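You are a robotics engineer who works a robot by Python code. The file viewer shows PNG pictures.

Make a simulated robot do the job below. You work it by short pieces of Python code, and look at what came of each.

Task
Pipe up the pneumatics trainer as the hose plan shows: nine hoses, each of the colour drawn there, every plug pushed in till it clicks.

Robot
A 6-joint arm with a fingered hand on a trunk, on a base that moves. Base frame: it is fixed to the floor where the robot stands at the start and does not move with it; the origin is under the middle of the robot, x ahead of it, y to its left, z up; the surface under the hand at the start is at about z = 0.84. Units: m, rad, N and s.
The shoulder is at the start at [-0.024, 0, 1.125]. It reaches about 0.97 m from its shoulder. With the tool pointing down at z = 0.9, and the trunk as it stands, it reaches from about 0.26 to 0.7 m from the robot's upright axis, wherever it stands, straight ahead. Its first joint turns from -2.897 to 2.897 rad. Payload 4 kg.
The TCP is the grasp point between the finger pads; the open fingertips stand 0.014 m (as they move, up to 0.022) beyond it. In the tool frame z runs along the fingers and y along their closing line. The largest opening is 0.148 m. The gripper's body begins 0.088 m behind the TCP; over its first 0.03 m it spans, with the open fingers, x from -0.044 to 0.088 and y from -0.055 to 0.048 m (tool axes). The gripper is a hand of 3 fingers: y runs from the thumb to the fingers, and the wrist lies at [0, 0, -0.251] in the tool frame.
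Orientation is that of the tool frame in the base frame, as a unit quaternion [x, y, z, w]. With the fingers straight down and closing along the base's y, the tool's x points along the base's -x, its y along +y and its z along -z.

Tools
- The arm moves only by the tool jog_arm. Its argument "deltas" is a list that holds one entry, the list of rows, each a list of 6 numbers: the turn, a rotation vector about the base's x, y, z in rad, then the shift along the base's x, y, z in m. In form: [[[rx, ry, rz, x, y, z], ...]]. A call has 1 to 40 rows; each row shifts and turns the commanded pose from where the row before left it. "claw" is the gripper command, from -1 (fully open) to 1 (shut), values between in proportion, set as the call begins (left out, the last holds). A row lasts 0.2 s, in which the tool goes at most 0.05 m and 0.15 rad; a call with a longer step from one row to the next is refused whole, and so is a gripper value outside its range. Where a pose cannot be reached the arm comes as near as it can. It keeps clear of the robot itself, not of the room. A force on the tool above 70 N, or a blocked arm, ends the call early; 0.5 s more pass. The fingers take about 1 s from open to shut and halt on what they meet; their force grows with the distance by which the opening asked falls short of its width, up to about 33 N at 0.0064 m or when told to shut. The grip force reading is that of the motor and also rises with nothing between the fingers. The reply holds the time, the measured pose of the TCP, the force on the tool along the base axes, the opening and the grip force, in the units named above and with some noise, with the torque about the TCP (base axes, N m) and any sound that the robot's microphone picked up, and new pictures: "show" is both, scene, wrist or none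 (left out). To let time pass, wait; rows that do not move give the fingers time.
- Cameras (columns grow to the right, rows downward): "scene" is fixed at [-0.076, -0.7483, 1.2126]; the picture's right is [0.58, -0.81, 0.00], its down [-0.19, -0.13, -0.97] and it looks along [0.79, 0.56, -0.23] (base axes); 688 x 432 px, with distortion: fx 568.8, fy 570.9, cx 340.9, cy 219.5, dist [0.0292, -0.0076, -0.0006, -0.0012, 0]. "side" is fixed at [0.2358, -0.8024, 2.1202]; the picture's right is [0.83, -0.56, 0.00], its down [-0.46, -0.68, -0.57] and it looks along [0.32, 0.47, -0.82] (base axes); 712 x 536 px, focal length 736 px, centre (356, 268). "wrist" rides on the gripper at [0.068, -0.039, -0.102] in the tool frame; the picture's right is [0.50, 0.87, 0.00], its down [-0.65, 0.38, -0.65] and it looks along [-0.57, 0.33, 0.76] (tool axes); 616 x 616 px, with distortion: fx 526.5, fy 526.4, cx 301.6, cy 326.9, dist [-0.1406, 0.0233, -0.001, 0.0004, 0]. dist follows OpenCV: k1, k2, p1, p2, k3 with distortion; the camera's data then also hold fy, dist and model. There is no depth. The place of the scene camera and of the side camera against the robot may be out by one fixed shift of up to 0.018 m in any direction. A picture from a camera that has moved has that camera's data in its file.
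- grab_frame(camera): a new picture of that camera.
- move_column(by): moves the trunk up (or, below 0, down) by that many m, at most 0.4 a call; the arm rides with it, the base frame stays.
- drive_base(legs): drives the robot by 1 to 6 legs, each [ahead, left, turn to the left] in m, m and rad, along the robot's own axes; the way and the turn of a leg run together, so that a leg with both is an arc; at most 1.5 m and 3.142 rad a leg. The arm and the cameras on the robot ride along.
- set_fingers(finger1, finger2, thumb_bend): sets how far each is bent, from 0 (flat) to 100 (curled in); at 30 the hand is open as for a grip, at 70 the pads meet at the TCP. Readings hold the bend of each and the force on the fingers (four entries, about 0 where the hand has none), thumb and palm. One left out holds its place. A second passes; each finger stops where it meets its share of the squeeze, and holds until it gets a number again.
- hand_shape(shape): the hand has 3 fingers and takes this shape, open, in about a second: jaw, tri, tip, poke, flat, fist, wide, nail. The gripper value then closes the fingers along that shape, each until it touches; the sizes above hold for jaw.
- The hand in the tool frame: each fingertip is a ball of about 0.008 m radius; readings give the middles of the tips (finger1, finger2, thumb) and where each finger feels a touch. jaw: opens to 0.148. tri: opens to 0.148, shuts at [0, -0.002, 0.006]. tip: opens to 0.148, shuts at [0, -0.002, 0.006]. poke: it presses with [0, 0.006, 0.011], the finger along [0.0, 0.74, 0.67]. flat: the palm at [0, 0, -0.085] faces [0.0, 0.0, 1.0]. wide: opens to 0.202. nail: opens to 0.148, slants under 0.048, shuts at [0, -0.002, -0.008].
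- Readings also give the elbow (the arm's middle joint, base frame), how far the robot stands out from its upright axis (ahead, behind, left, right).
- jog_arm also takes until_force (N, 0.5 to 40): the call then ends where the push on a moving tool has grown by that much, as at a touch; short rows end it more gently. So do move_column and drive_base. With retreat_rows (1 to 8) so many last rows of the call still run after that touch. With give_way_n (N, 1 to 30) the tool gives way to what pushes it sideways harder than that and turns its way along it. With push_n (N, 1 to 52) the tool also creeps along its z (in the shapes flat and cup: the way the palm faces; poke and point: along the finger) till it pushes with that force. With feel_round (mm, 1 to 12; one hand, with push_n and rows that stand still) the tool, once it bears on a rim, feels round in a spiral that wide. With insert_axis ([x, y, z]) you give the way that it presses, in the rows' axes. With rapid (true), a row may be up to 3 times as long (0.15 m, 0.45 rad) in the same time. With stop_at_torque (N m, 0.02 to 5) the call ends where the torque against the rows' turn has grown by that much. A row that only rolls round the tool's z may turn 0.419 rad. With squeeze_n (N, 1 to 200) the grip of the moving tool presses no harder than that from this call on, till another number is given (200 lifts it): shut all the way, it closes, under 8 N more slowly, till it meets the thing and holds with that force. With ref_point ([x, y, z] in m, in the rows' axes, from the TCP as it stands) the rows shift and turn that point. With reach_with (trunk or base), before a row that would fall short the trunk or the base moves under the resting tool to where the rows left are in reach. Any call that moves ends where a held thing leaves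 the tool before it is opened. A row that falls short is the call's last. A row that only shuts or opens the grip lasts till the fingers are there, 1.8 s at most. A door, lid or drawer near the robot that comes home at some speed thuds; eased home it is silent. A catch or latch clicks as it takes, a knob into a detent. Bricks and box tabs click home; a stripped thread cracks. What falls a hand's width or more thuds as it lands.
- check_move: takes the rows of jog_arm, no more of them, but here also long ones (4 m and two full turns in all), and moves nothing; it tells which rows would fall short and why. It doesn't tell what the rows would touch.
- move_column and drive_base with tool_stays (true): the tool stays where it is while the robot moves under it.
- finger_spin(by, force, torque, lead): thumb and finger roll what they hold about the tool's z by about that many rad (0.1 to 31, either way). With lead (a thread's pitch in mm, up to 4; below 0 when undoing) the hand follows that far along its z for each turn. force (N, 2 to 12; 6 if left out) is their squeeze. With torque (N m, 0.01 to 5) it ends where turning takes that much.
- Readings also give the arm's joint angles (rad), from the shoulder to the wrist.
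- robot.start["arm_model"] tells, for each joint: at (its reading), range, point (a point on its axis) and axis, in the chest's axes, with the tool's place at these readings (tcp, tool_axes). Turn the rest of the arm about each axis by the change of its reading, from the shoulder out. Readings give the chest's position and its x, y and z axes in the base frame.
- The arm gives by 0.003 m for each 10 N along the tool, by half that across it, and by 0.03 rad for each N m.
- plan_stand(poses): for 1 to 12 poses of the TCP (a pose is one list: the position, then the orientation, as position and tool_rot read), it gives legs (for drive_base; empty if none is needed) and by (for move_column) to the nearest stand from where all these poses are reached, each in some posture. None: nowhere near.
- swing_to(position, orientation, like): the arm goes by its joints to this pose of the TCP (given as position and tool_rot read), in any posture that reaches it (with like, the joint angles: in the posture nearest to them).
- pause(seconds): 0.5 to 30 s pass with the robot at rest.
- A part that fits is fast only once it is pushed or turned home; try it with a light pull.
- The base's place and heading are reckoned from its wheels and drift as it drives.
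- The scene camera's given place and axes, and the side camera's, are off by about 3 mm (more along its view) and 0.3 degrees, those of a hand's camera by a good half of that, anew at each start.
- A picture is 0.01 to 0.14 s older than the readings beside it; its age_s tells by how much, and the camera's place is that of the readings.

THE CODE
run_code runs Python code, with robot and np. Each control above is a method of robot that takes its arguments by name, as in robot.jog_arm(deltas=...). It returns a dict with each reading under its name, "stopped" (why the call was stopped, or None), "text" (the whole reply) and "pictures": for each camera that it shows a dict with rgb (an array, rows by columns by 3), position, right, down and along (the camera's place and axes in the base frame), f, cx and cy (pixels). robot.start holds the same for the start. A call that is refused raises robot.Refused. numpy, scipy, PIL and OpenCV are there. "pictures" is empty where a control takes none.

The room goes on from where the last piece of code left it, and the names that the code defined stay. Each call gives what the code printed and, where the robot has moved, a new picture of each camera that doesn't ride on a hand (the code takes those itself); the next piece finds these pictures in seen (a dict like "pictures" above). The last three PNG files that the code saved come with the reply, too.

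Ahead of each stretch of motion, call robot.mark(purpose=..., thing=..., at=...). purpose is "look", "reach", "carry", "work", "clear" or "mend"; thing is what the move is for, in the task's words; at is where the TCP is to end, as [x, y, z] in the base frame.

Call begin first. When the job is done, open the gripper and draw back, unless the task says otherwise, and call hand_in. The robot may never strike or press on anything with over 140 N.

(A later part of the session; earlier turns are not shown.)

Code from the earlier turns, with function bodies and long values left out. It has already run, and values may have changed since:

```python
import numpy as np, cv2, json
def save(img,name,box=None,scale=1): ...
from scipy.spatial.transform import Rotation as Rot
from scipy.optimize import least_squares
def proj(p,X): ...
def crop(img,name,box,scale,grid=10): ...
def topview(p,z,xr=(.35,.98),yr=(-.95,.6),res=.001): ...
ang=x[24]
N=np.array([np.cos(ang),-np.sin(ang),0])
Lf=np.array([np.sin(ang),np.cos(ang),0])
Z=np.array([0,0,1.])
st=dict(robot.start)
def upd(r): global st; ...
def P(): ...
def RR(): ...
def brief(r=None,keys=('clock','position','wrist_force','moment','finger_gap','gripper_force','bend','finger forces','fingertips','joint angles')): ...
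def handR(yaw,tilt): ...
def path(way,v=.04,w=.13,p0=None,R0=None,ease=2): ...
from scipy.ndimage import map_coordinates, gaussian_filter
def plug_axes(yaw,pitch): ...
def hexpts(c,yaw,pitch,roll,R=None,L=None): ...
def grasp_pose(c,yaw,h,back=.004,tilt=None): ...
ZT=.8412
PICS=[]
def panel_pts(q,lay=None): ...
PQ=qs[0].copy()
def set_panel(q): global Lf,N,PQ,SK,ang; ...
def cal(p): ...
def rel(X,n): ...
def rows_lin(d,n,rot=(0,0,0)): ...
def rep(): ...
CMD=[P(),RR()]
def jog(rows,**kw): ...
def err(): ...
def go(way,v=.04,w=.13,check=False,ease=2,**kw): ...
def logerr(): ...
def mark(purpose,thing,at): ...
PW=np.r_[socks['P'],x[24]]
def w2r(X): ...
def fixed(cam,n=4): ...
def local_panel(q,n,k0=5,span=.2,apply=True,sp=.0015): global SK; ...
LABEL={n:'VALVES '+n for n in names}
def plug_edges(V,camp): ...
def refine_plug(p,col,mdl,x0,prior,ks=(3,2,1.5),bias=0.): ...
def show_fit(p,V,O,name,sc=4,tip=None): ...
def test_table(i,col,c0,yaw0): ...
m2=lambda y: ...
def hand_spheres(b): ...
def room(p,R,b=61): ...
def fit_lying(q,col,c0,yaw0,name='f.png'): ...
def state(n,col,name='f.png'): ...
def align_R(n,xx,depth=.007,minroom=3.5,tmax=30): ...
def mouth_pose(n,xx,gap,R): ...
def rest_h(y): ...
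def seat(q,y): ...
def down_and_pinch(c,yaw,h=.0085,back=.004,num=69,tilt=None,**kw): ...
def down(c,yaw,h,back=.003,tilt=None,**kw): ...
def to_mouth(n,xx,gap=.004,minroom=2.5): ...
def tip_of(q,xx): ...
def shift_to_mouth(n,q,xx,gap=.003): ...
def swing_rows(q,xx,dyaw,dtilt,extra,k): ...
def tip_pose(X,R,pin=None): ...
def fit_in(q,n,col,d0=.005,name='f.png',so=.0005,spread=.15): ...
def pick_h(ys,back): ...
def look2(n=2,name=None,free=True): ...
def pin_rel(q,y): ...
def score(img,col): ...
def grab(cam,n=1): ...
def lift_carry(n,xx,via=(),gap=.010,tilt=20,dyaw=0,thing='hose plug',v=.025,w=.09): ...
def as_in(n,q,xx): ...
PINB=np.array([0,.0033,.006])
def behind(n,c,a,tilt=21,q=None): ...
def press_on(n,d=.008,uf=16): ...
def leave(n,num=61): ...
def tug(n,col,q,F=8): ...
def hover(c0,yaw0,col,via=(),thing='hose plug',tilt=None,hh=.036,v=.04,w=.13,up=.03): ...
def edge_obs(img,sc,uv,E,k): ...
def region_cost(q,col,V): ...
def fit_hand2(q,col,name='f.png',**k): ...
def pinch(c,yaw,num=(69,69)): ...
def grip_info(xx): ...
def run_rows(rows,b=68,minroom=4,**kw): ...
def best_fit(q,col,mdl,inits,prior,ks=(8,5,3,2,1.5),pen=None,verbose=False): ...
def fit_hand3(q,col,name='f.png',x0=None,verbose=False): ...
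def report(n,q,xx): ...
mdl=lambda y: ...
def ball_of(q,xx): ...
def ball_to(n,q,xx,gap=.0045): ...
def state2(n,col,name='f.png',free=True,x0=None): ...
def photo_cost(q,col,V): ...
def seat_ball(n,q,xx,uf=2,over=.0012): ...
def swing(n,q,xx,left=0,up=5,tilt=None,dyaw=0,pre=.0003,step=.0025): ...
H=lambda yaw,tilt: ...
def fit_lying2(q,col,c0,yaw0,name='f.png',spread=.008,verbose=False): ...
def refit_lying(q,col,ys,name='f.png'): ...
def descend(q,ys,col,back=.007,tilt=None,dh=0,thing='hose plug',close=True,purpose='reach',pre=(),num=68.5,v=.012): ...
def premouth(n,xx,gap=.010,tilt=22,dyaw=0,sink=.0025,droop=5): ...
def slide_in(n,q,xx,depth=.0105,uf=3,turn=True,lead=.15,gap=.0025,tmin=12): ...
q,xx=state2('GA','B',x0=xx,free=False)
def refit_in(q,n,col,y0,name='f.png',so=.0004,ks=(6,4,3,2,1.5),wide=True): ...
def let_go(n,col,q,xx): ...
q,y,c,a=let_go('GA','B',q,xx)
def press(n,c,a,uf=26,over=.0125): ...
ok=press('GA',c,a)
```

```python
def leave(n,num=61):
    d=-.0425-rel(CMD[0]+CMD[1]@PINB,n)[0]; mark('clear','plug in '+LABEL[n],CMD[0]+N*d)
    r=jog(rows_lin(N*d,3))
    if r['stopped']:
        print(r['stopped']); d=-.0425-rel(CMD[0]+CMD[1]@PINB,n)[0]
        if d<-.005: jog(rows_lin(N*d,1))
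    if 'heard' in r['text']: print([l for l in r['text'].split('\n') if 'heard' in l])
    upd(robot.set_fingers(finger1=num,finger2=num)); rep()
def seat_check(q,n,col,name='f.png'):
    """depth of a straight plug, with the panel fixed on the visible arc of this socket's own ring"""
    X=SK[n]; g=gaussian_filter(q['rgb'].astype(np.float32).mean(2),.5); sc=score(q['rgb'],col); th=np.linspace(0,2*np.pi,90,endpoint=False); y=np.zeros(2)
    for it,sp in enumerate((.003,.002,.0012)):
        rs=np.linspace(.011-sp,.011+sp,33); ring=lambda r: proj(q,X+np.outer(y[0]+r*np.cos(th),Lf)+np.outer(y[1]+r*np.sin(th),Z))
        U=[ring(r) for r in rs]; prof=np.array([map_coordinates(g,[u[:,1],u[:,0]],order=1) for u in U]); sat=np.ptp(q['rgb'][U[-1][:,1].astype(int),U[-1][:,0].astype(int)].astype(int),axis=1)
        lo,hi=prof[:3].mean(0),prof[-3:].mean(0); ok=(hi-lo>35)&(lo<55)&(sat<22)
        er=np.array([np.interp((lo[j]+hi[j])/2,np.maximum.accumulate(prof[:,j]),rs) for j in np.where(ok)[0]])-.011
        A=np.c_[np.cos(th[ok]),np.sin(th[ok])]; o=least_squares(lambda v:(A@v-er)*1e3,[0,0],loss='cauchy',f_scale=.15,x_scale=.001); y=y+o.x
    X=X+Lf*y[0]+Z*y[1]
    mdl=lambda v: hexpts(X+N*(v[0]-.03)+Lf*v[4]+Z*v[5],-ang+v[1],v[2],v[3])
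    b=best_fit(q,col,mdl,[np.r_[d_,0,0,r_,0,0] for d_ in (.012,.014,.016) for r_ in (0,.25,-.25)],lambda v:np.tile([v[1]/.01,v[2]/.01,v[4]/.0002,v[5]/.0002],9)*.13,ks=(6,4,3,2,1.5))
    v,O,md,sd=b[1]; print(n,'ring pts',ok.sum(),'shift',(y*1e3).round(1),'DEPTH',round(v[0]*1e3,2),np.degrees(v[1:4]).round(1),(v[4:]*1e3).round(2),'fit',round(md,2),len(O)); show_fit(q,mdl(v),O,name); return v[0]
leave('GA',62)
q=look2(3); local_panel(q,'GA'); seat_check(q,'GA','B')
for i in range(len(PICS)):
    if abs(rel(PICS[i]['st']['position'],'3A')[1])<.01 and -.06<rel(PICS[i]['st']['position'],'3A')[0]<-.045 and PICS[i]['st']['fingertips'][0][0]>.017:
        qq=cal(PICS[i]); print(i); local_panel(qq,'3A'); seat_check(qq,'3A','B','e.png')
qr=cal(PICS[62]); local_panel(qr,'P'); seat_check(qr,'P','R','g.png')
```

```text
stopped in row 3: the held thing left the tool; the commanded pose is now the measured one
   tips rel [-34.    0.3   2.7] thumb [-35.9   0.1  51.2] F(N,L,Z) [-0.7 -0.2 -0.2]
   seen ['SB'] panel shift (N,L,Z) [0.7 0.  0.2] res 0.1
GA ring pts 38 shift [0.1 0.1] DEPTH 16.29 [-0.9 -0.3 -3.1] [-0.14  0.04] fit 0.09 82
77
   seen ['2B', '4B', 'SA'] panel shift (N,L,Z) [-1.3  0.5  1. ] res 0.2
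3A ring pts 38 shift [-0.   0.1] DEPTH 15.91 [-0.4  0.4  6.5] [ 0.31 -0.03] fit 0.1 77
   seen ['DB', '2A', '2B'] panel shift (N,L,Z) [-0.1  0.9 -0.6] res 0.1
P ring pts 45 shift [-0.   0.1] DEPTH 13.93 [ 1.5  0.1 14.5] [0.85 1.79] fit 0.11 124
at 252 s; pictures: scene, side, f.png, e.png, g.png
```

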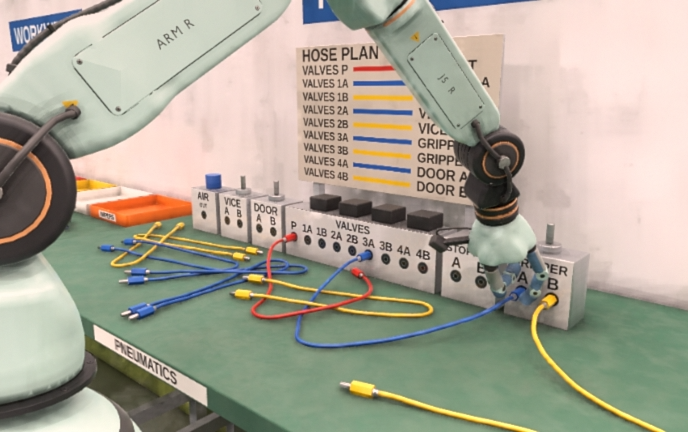

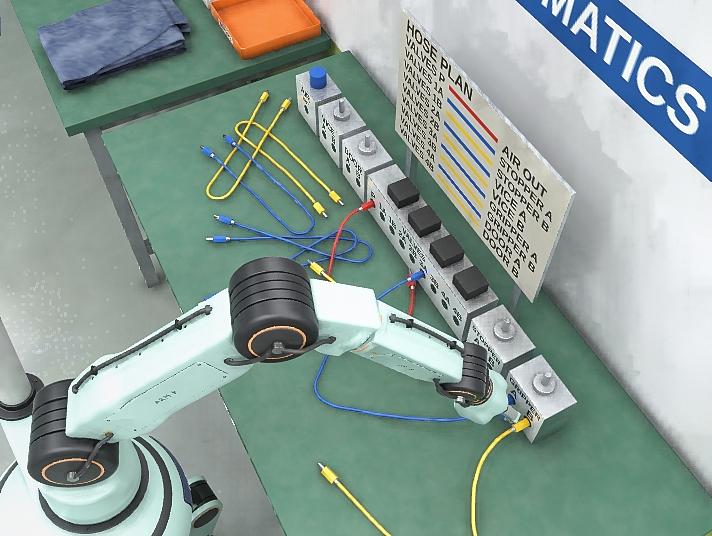

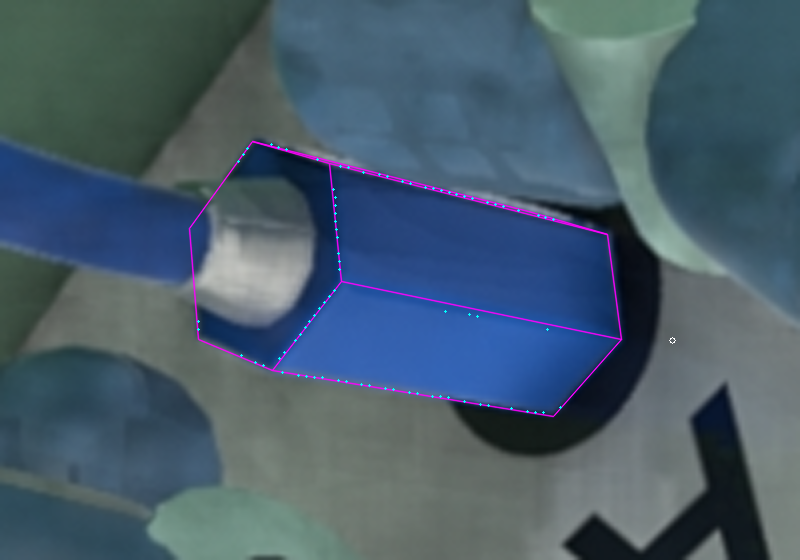

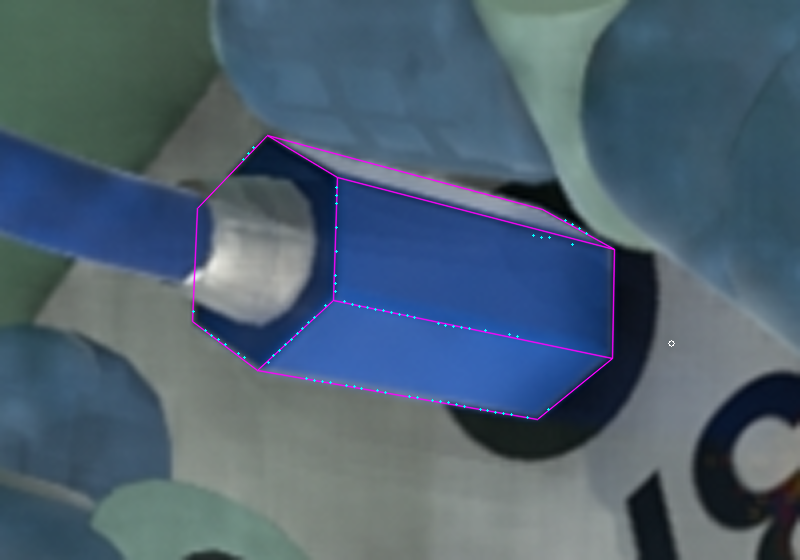

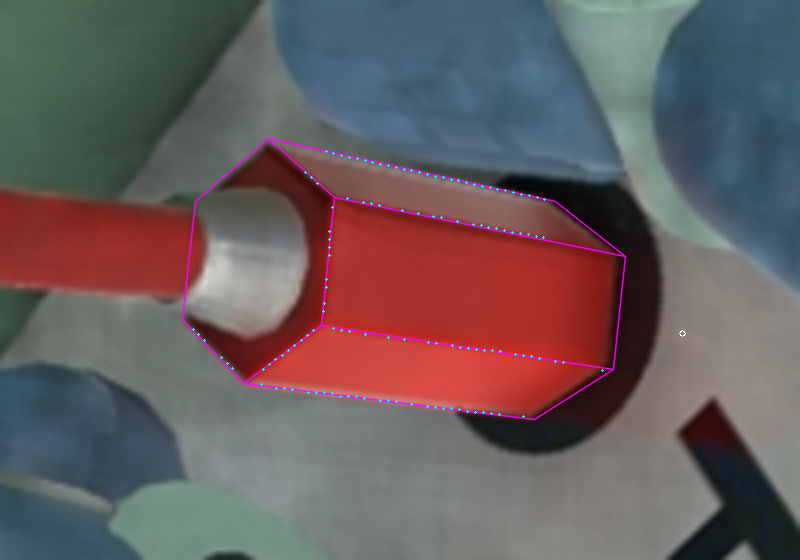

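```python
s=fixed('scene',6); d=fixed('side',4)
save(topview(s,ZT+.007,(.40,.92),(-.55,.55),.0008),'s.png'); save(topview(d,ZT+.007,(.40,.92),(-.55,.55),.0008),'d.png')
crop(s['rgb'],'e.png',(200,225,460,365),5,0)
```

```text
at 252 s; pictures: s.png, d.png, e.png
```

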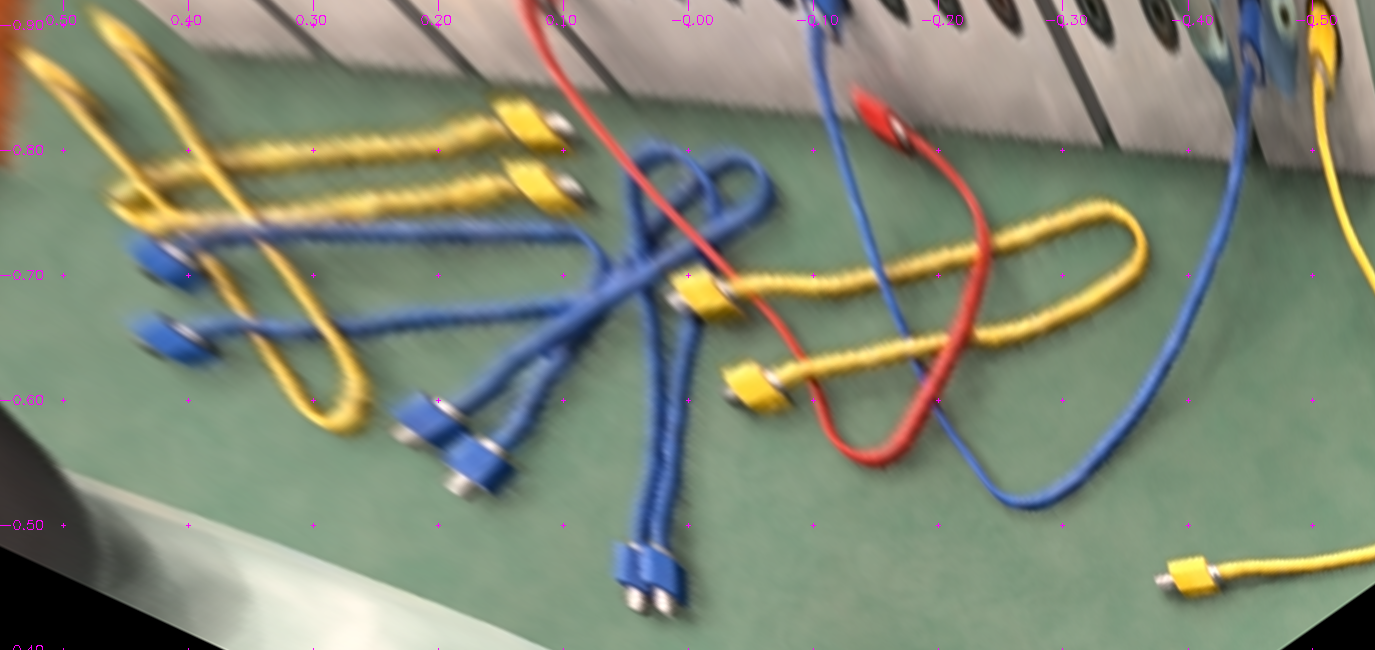

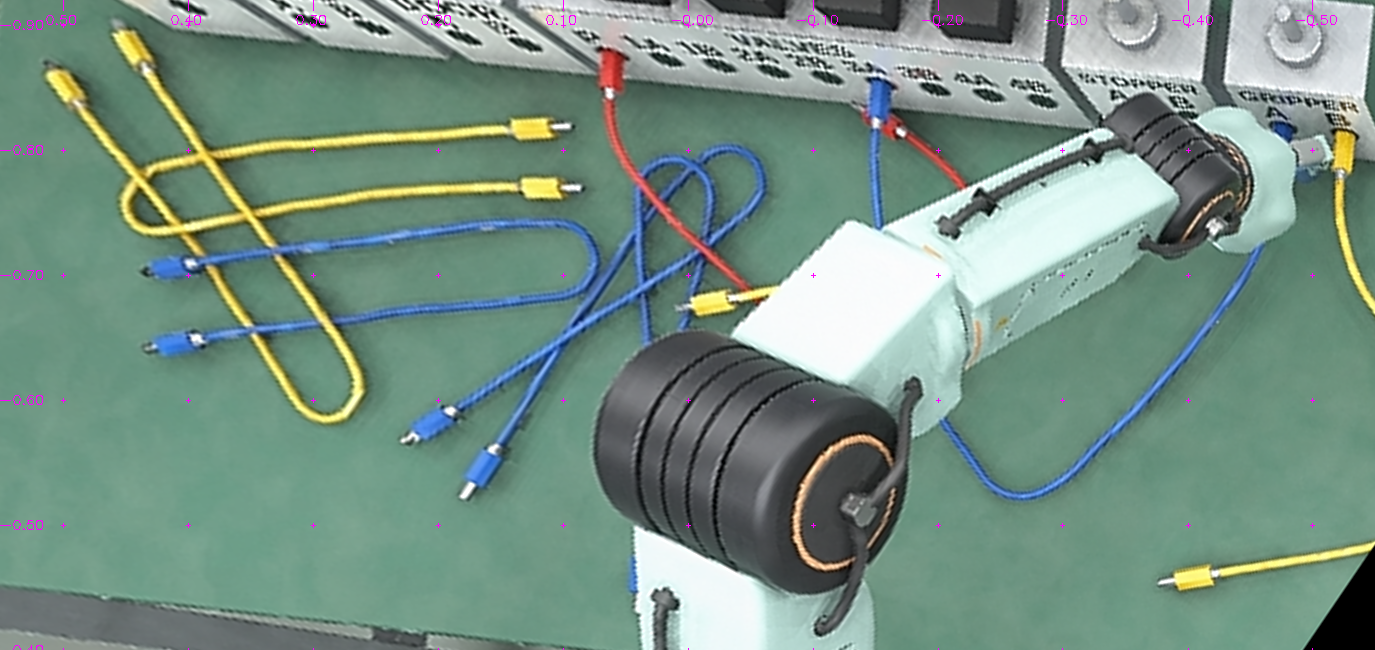

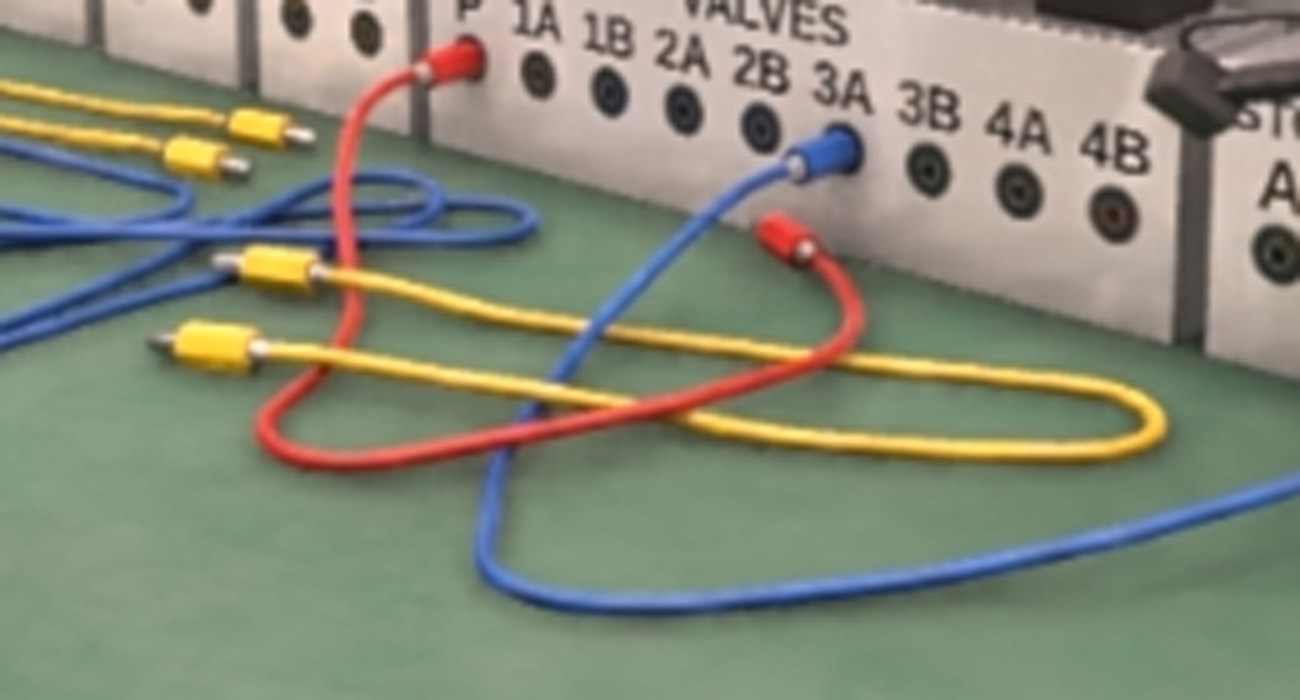

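```python
def pq(p,R): return [float(v) for v in np.r_[p,Rot.from_matrix(R).as_quat()]]
ins=lambda n,t=18: pq(SK[n]-N*.028+Z*.008,handR(-ang,np.radians(t)))
pk=lambda x,y,yaw: pq(*grasp_pose(np.array([x,y,0]),np.radians(yaw),ZT+.01,.007,np.radians(26)))
poses=[ins('AIR'),ins('SB'),pk(.852,.497,32),pk(.882,.447,30),pk(.46,-.405,100),pk(.46,.03,178),pk(.765,-.22,35),pk(.705,.41,97),pk(.542,.163,148),pk(.77,.12,-90)]
for ps in (poses,poses[:2]+poses[4:],[poses[0],poses[6]]):
    r=robot.plan_stand(poses=ps); print(r['text'])
print(st['text'])
print(robot.start['arm_model'])
```

```text
legs: [[0.225, 0.15, 0.0]]
by: -0.2
legs: [[0.225, 0.15, 0.0]]
by: -0.2
legs: [[0.15, 0.375, 0.0]]
by: -0.1
clock: 251.8
position: [0.7563, -0.4795, 0.8892]
tool_rot: [0.73, 0.656, 0.127, 0.143]
wrist_force: [-0.7, -0.1, -0.2]
mean force: [1.26, -0.16, -0.23]
moment: [0.02, -0.01, 0.02]
finger_gap: 0.0367
gripper_force: 0.0
shape: fingers
bend: [62.0, 62.0, 100.0]
finger forces: [0.0, 0.0, 0.0, 0.1, 0.0, 0.0]
fingertips: [[0.0198, 0.0106, 0.0058], [-0.0194, 0.0108, 0.006], [-0.0001, 0.0272, -0.0397]]
joint angles: [0.424, 0.71, 0.0, 1.566, 0.424, 0.405, -0.663]
elbow: [0.4269, -0.3516, 1.35]
trunk travel left (down, up): [-0.275, 0.042]
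robot x, y, heading: [0.1708, -0.2428, 0.005]
stands out: [0.616, 0.278, 0.357, 0.302]
chest position: [0.1177, -0.2394, 1.1299]
chest axes: [[0.9912, 0.0043, -0.1322], [-0.0043, 1.0, 0.0], [0.1322, 0.0006, 0.9912]]
{'at': [0.11589, 0.03264, 0.0, 1.51564, 0.01553, 1.46102, -1.68738], 'range': [[-2.86234, 2.86234], [-1.46608, 2.05949], [0.0, 0.0], [0.03491, 2.56563], [-2.86234, 2.86234], [-2.00713, 2.00713], [-3.00197, 3.00197]], 'point': [[0.03, 0.0, -0.1675], [0.03, 0.0, 0.0], [0.0336, -0.0004, 0.1123], [0.0799, -0.0058, 0.373], [0.1888, -0.0185, 0.4135], [0.4222, -0.0456, 0.4187], [0.4315, -0.0456, 0.3494]], 'axis': [[0.0, 0.0, -1.0], [0.1156, 0.9933, 0.0], [0.0, 0.0, 0.0], [0.1156, 0.9933, 0.0], [0.993, -0.1156, 0.0225], [0.1152, 0.9932, 0.0155], [0.1328, 0.0001, -0.9911]], 'slides': [False, False, False, False, False, False, False], 'tcp': [0.4555, -0.0456, 0.1703], 'tool_axes': [[-0.9911, 0.0, -0.1328], [0.0, 1.0, 0.0001], [0.1328, 0.0001, -0.9911]]}
at 252 s; pictures: scene, side
```

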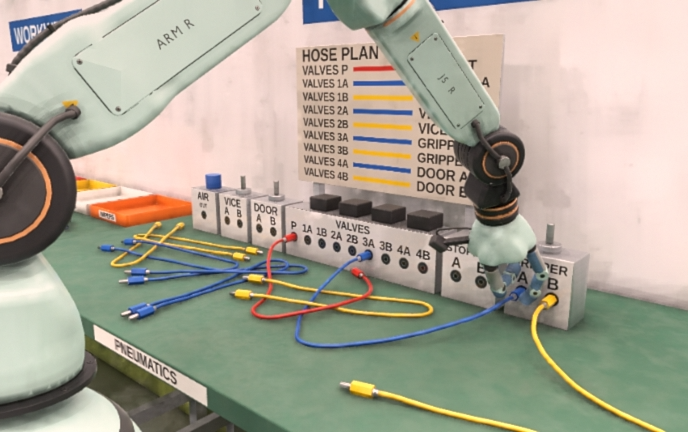

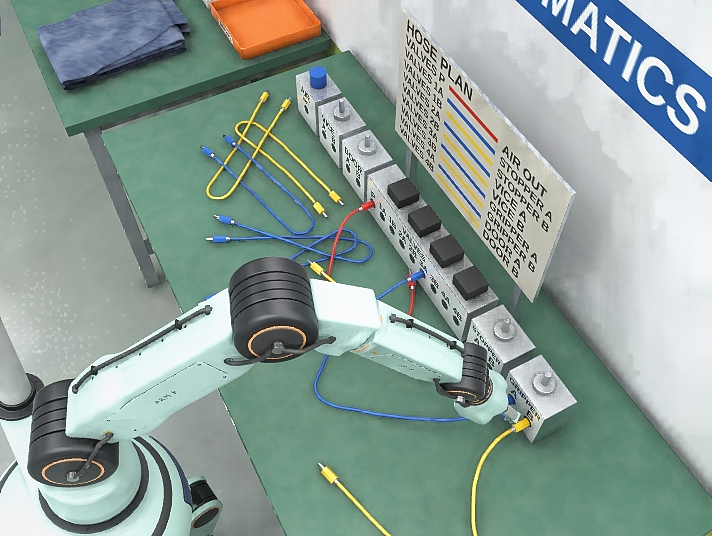

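```python
print(PQ,PW)
Rh=H(-12,18); p1=np.array([.635,-.523,.925])
mark('reach','red hose',p1+[.043,.293,0])
r=run_rows(path([(CMD[0]-N*.016+Z*.03,CMD[1]),(p1,Rh)],.035,.1,p0=CMD[0],R0=CMD[1]),b=62)
r=upd(robot.drive_base(legs=[[.0445,.2925,0]])); print(r['text'])
CMD[:]=[P(),RR()]
q=look2(3,'w.png')
```

```text
[0.8597 0.0363 0.8849 0.1105] [0.8561 0.0335 0.8843 0.1117]
7 rows, least room 23.1 every row is in reach
stopped: None | clock: 253.7 | wrist_force: [-0.2, -0.4, 0.5] | bend: [62.0, 62.0, 100.0] | finger forces: [0.0, 0.0, 0.0, 0.0, 0.0, 0.1] | fingertips: [[0.0198, 0.0106, 0.0058], [-0.0194, 0.0108, 0.006], [0.0003, 0.0287, -0.0379]] | joint angles: [0.592, 0.499, 0.0, 1.864, 0.475, 0.408, -0.775]
  >> ["joints allow a turn about the tool's z of: [3.665, -2.269]"]
clock: 257.2
position: [0.6791, -0.2335, 0.9257]
tool_rot: [0.767, 0.622, 0.098, 0.123]
wrist_force: [0.6, 0.0, 0.1]
moment: [-0.01, 0.03, 0.03]
finger_gap: 0.0365
gripper_force: 0.1
shape: fingers
bend: [62.0, 62.0, 100.0]
finger forces: [0.0, 0.0, 0.1, 0.0, 0.1, 0.1]
fingertips: [[0.0198, 0.0106, 0.0058], [-0.0194, 0.0108, 0.006], [0.0003, 0.0287, -0.0379]]
joint angles: [0.592, 0.501, 0.0, 1.862, 0.473, 0.408, -0.773]
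elbow: [0.4107, -0.068, 1.412]
trunk travel left (down, up): [-0.275, 0.042]
robot x, y, heading: [0.2126, 0.0502, -0.0]
stands out: [0.499, 0.278, 0.358, 0.347]
chest position: [0.1605, 0.0496, 1.1294]
chest axes: [[0.9912, 0.0062, -0.1322], [-0.0063, 1.0, -0.0002], [0.1322, 0.0011, 0.9912]]
at 257 s; pictures: scene, side, w.png
```

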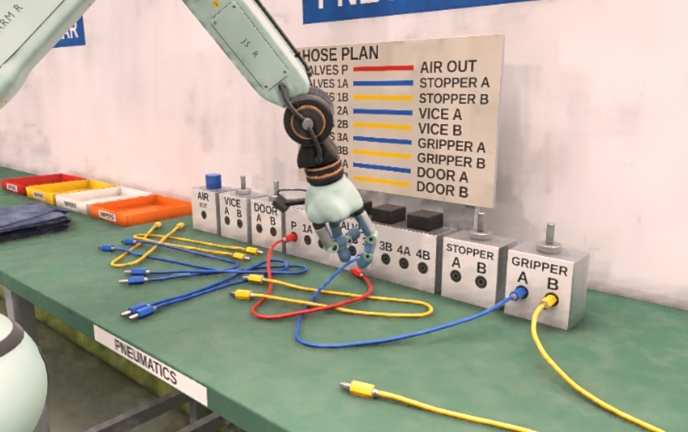

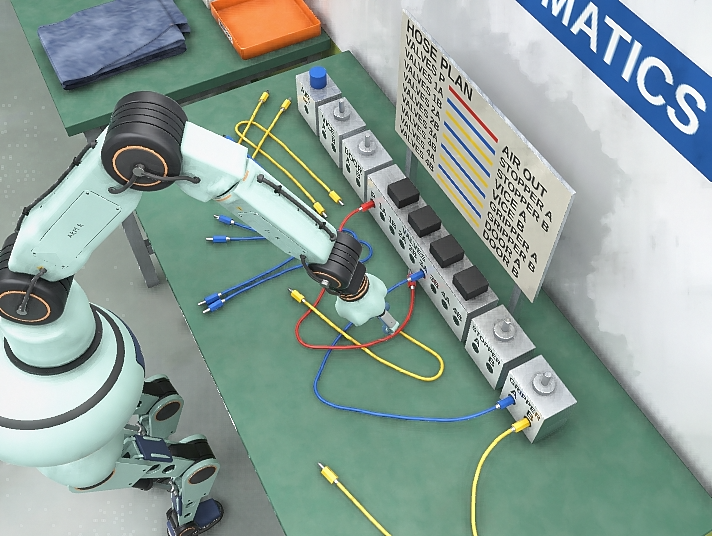

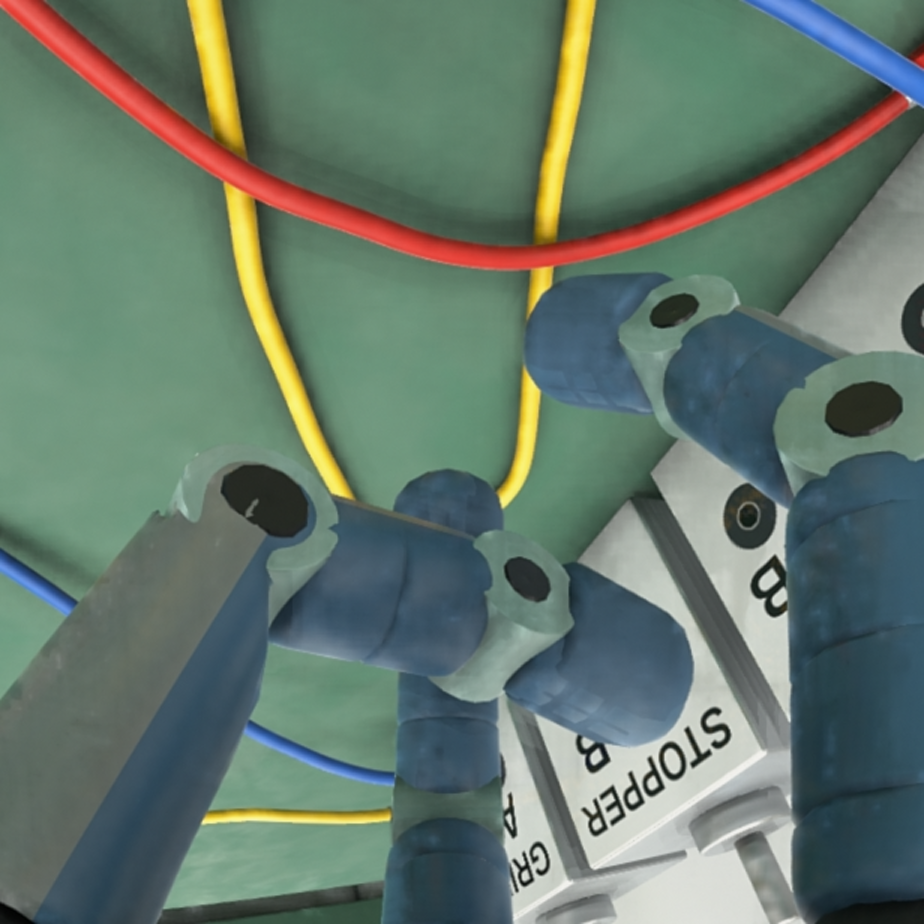

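```python
local_panel(q,'4B',k0=8,sp=.003); dS=SK['4B']-panel_pts(PQ)['4B']; print(dS)
set_panel(PQ+np.r_[dS[:2],0,0])
d=fixed('side',4); s=fixed('scene',4)
def ridge(p,col,X0,dirn,span=.02):
    """image point on a hose's centre line, searched across it near X0"""
    sc=gaussian_filter(score(p['rgb'],col),.6); side=np.cross(Z,dirn); u=proj(p,X0)[0]; t=proj(p,X0+dirn*.002)[0]-u; t/=np.linalg.norm(t); n=np.array([-t[1],t[0]])
    px=np.linalg.norm(proj(p,X0+side*span)[0]-u); k=np.arange(-px,px,.25); v=map_coordinates(sc,[u[1]+n[1]*k,u[0]+n[0]*k],order=1)
    m=v>.5*v.max(); i=np.argmax(v*np.exp(-.5*(k/px)**2)); lo=hi=i
    while lo>0 and m[lo-1]: lo-=1
    while hi<len(k)-1 and m[hi+1]: hi+=1
    return u+n*(k[lo]+k[hi])/2,t,k[hi]-k[lo]
def hose_pt(ps,col,X0,dirn):
    X=np.array(X0,float); side=np.cross(Z,dirn)
    for it in range(2):
        obs=[ridge(p,col,X,dirn) for p in ps]
        f=lambda v: [np.cross(np.r_[t,0],np.r_[proj(p,X+side*v[0]+Z*v[1])[0]-u,0])[2]*np.linalg.norm(X-p['position'])/p['f']*1e3 for p,(u,t,w) in zip(ps,obs)]
        o=least_squares(f,[0,0],x_scale=.001); X=X+side*o.x[0]+Z*o.x[1]
    return X,o.fun.round(1)
for x_ in (.665,.68,.695,.71):
    X,r_=hose_pt([q,d,s],'R',[x_,-.228,ZT+.011],np.array([.985,-.17,0])); print(X,round((X[2]-ZT)*1e3,1),r_)
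save(topview(d,ZT+.007,(.45,.9),(-.4,.1),.0005),'d.png')
```

```text
seen ['4B'] panel shift (N,L,Z) [ 1.3 -2.   0.2] res 0.1
[ 0.001  -0.0022  0.0002]
[ 0.6639 -0.2341  0.8523] 11.1 [ 0.3 -0.6  0.4]
[ 0.6784 -0.2371  0.8523] 11.1 [ 0.3 -0.6  0.5]
[ 0.6929 -0.2402  0.8531] 11.9 [ 0.7 -1.3  1. ]
[ 0.7075 -0.2423  0.8509] 9.7 [ 0.4 -0.7  0.5]
at 257 s; pictures: d.png
```

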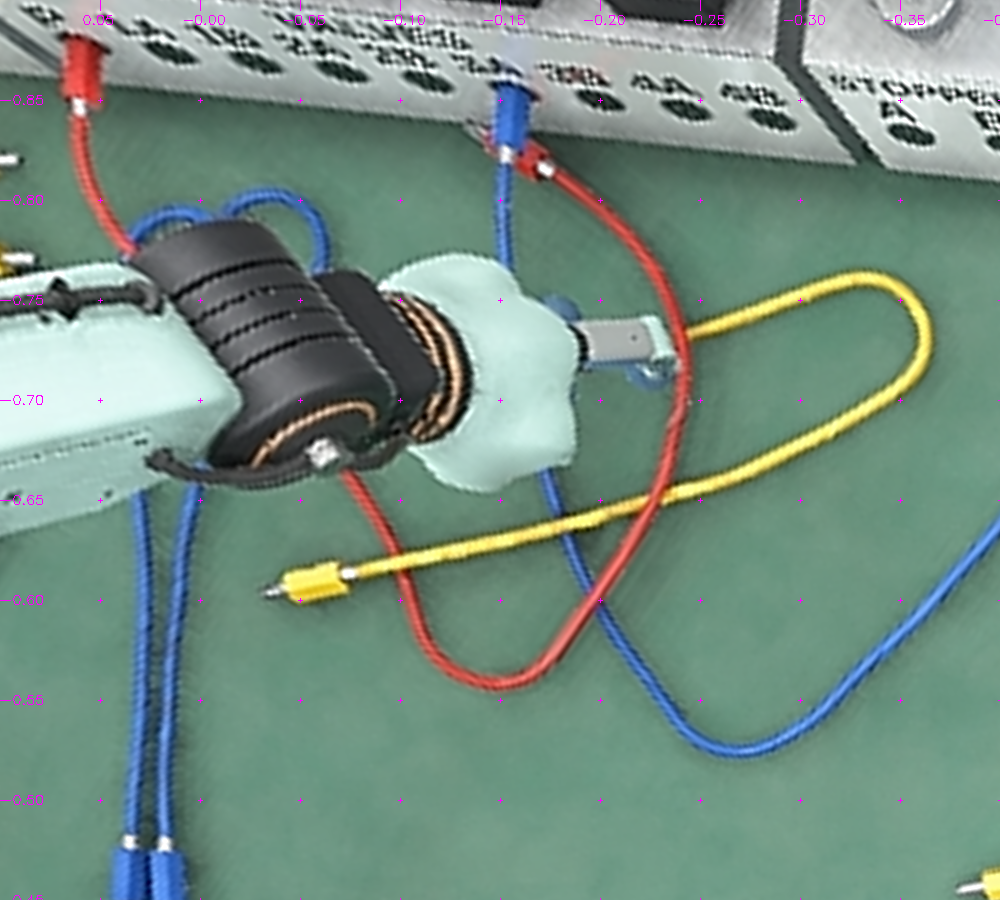

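```python
Xh=np.array([.694,-.2398,ZT+.0098]); Rh=H(-11,16); g=Xh-Rh@np.array([0,.005,.006])
mark('reach','red hose',g)
go([(g+Z*.02,Rh),(g,Rh)],v=.018); brief(keys=('wrist_force',)); err()
upd(robot.set_fingers(finger1=71,finger2=71)); brief(keys=('clock','wrist_force','bend','finger forces','fingertips'))
q=look2(3,'w.png')
```

```text
stopped: None | wrist_force: [-0.5, 0.1, -0.2]
  >> ["joints allow a turn about the tool's z of: [3.84, -2.094]"]
   meas-cmd (N,L,Z) mm [-1.8 -0.2 -1.9] rot mrad [ 3. -2. -2.]
stopped: None | clock: 259.9 | wrist_force: [0.5, 0.3, 4.5] | bend: [70.0, 70.0, 100.0] | finger forces: [2.0, 2.5, 0.0, 0.1, 0.0, 0.0] | fingertips: [[0.0079, 0.0019, 0.0071], [-0.0085, 0.0029, 0.0058], [-0.0005, 0.0275, -0.0399]]
  >> ['mean force: [0.97, -0.21, 2.96]', 'touch: [[0.0101, -0.004, 0.0168], [-0.01, -0.0031, 0.0152], -]']
at 260 s; pictures: scene, side, w.png
```

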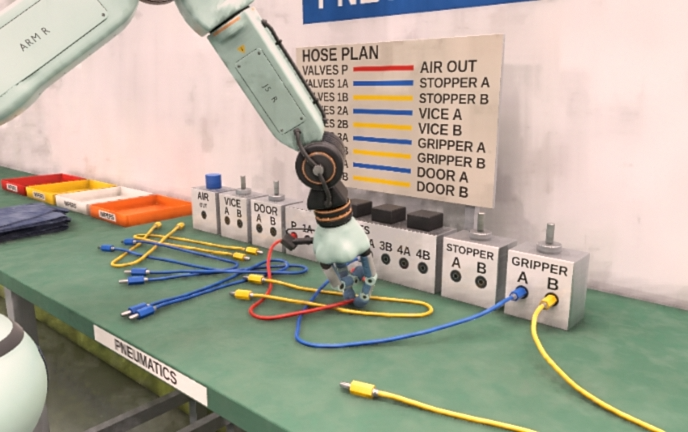

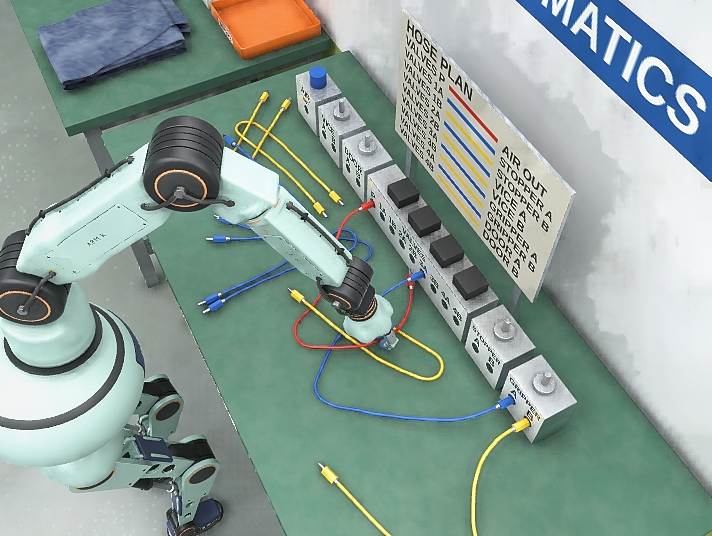

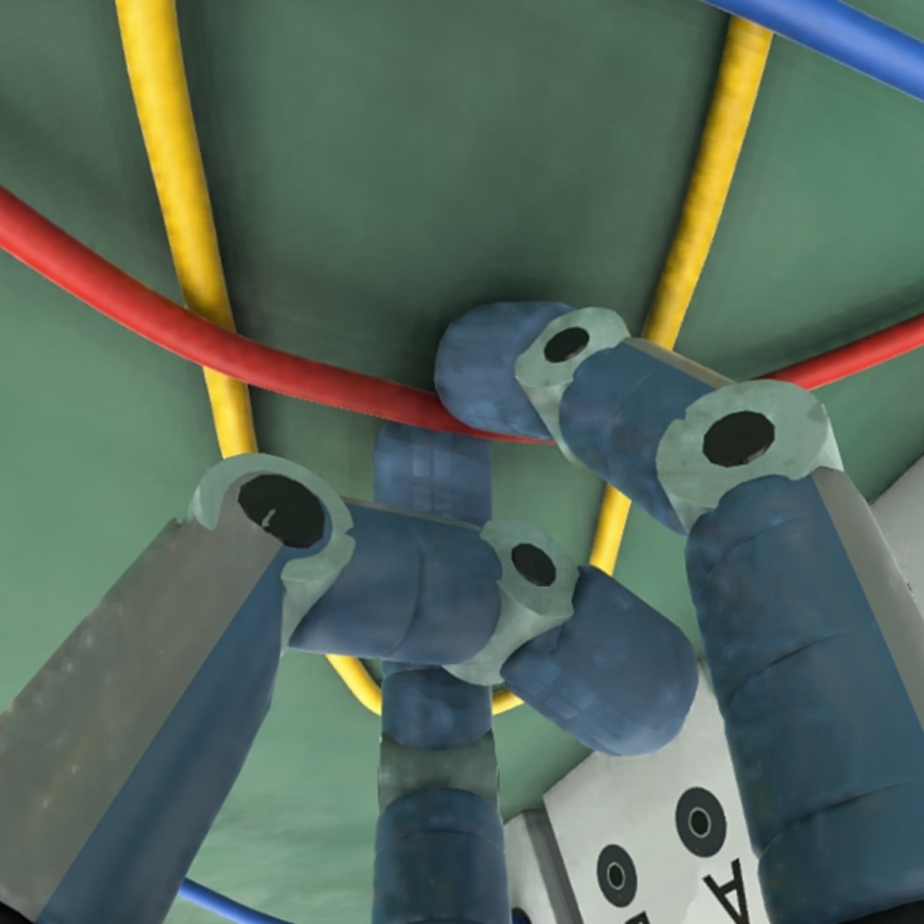

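```python
mark('carry','red hose',CMD[0]+[-.056,-.052,.012])
go([(CMD[0]+[-.004,-.003,.010],CMD[1]),(CMD[0]+[-.056,-.052,.014],H(-16,16))],v=.014); brief(keys=('clock','wrist_force','bend','finger forces','fingertips'))
d=fixed('side',4); s=fixed('scene',4); save(topview(d,ZT+.007,(.45,.9),(-.4,.1),.0005),'d.png'); q=look2(3,'w.png')
```

```text
stopped: stopped in row 3: the held thing left the tool; the commanded pose is now the measured one | clock: 260.7 | wrist_force: [0.6, 0.4, -0.3] | bend: [69.0, 69.0, 100.0] | finger forces: [0.0, 0.0, 0.0, 0.1, 0.0, 0.0] | fingertips: [[0.0104, 0.0037, 0.0062], [-0.0091, 0.0031, 0.0064], [-0.0001, 0.0275, -0.0388]]
  >> ["joints allow a turn about the tool's z of: [3.84, -2.094]", 'stopped in row 3: the held thing left the tool; the commanded pose is now the measured one']
at 261 s; pictures: scene, side, d.png, w.png
```

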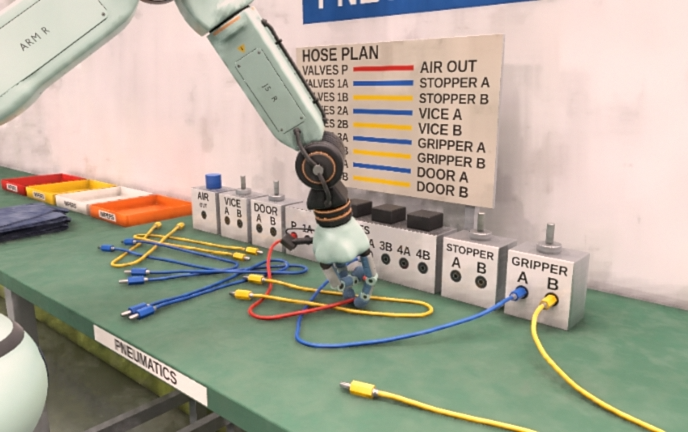

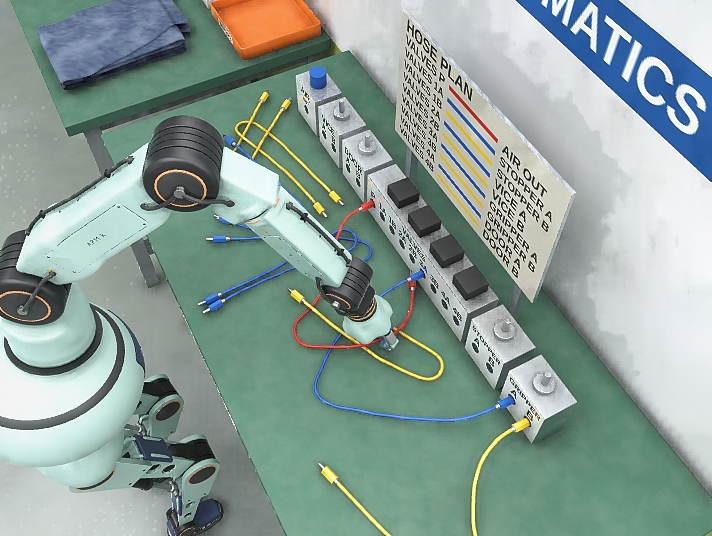

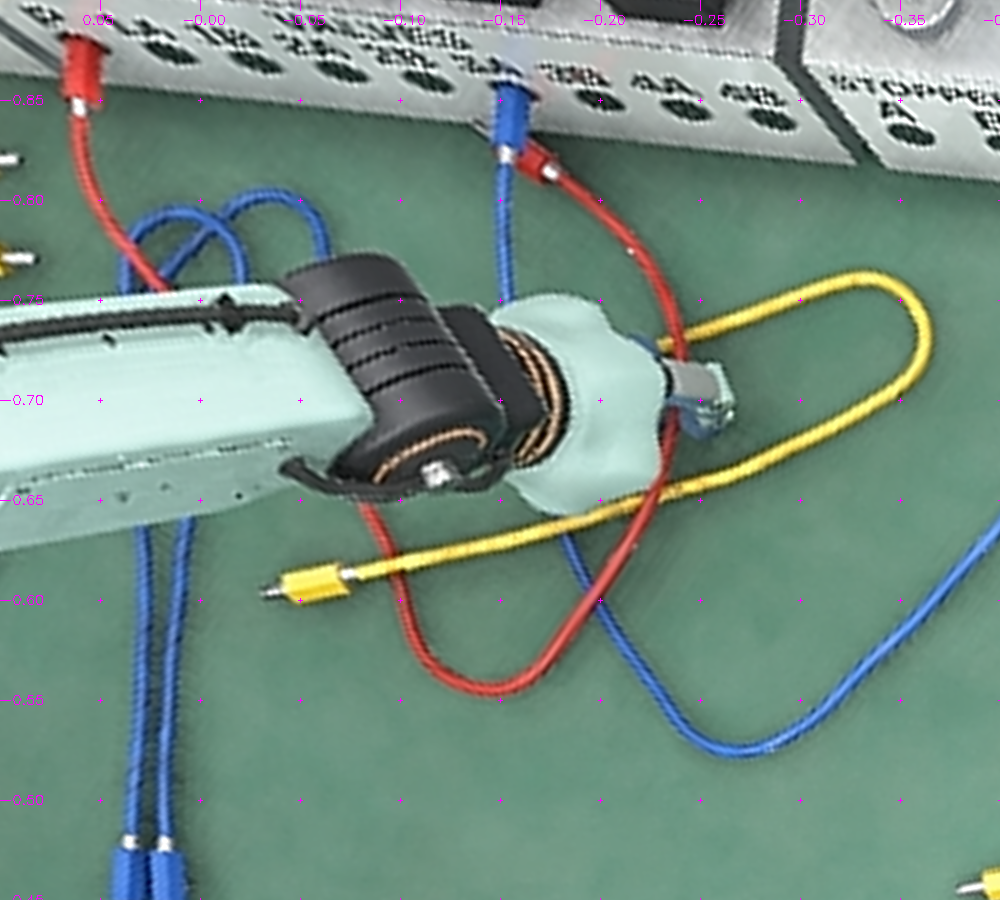

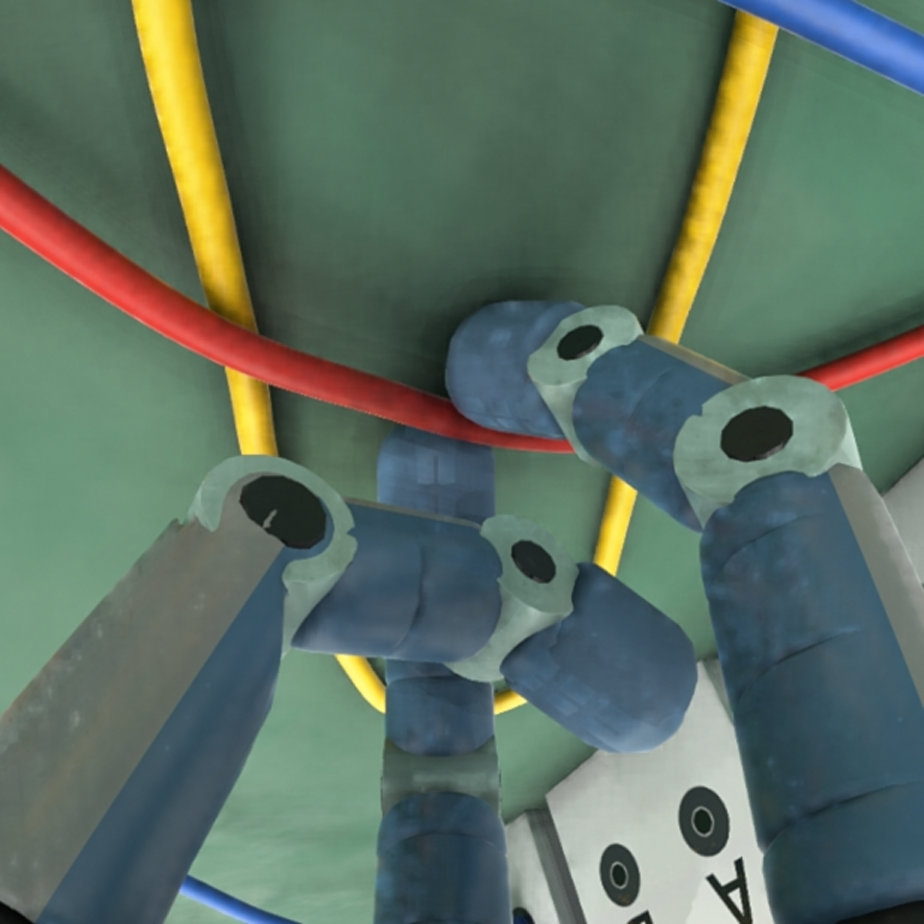

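```python
print(P()[2]-ZT)
upd(robot.set_fingers(finger1=71,finger2=71)); brief(keys=('wrist_force','bend','finger forces','fingertips'))
go([(CMD[0]+[-.004,-.003,.006],CMD[1]),(CMD[0]+[-.055,-.051,.010],H(-16,16))],v=.014); brief(keys=('clock','wrist_force','bend','finger forces','fingertips'))
d=fixed('side',4); s=fixed('scene',4); save(topview(d,ZT+.007,(.45,.9),(-.4,.1),.0005),'d.png'); q=look2(3,'w.png')
```

```text
0.01540000000000008
stopped: None | wrist_force: [0.6, -0.1, 0.2] | bend: [69.0, 69.0, 100.0] | finger forces: [0.0, 0.0, 0.1, 0.0, 0.0, 0.0] | fingertips: [[0.0104, 0.0037, 0.0062], [-0.0091, 0.0031, 0.0064], [-0.0001, 0.0275, -0.0388]]
  >> ['mean force: [0.21, -0.09, -0.26]']
stopped: None | clock: 263.6 | wrist_force: [0.0, 0.1, -0.5] | bend: [69.0, 69.0, 100.0] | finger forces: [0.0, 0.0, 0.0, 0.1, 0.1, 0.1] | fingertips: [[0.0104, 0.0037, 0.0062], [-0.0109, 0.0028, 0.0057], [-0.0001, 0.0275, -0.0388]]
  >> ["joints allow a turn about the tool's z of: [4.014, -2.094]"]
at 264 s; pictures: scene, side, d.png, w.png
```

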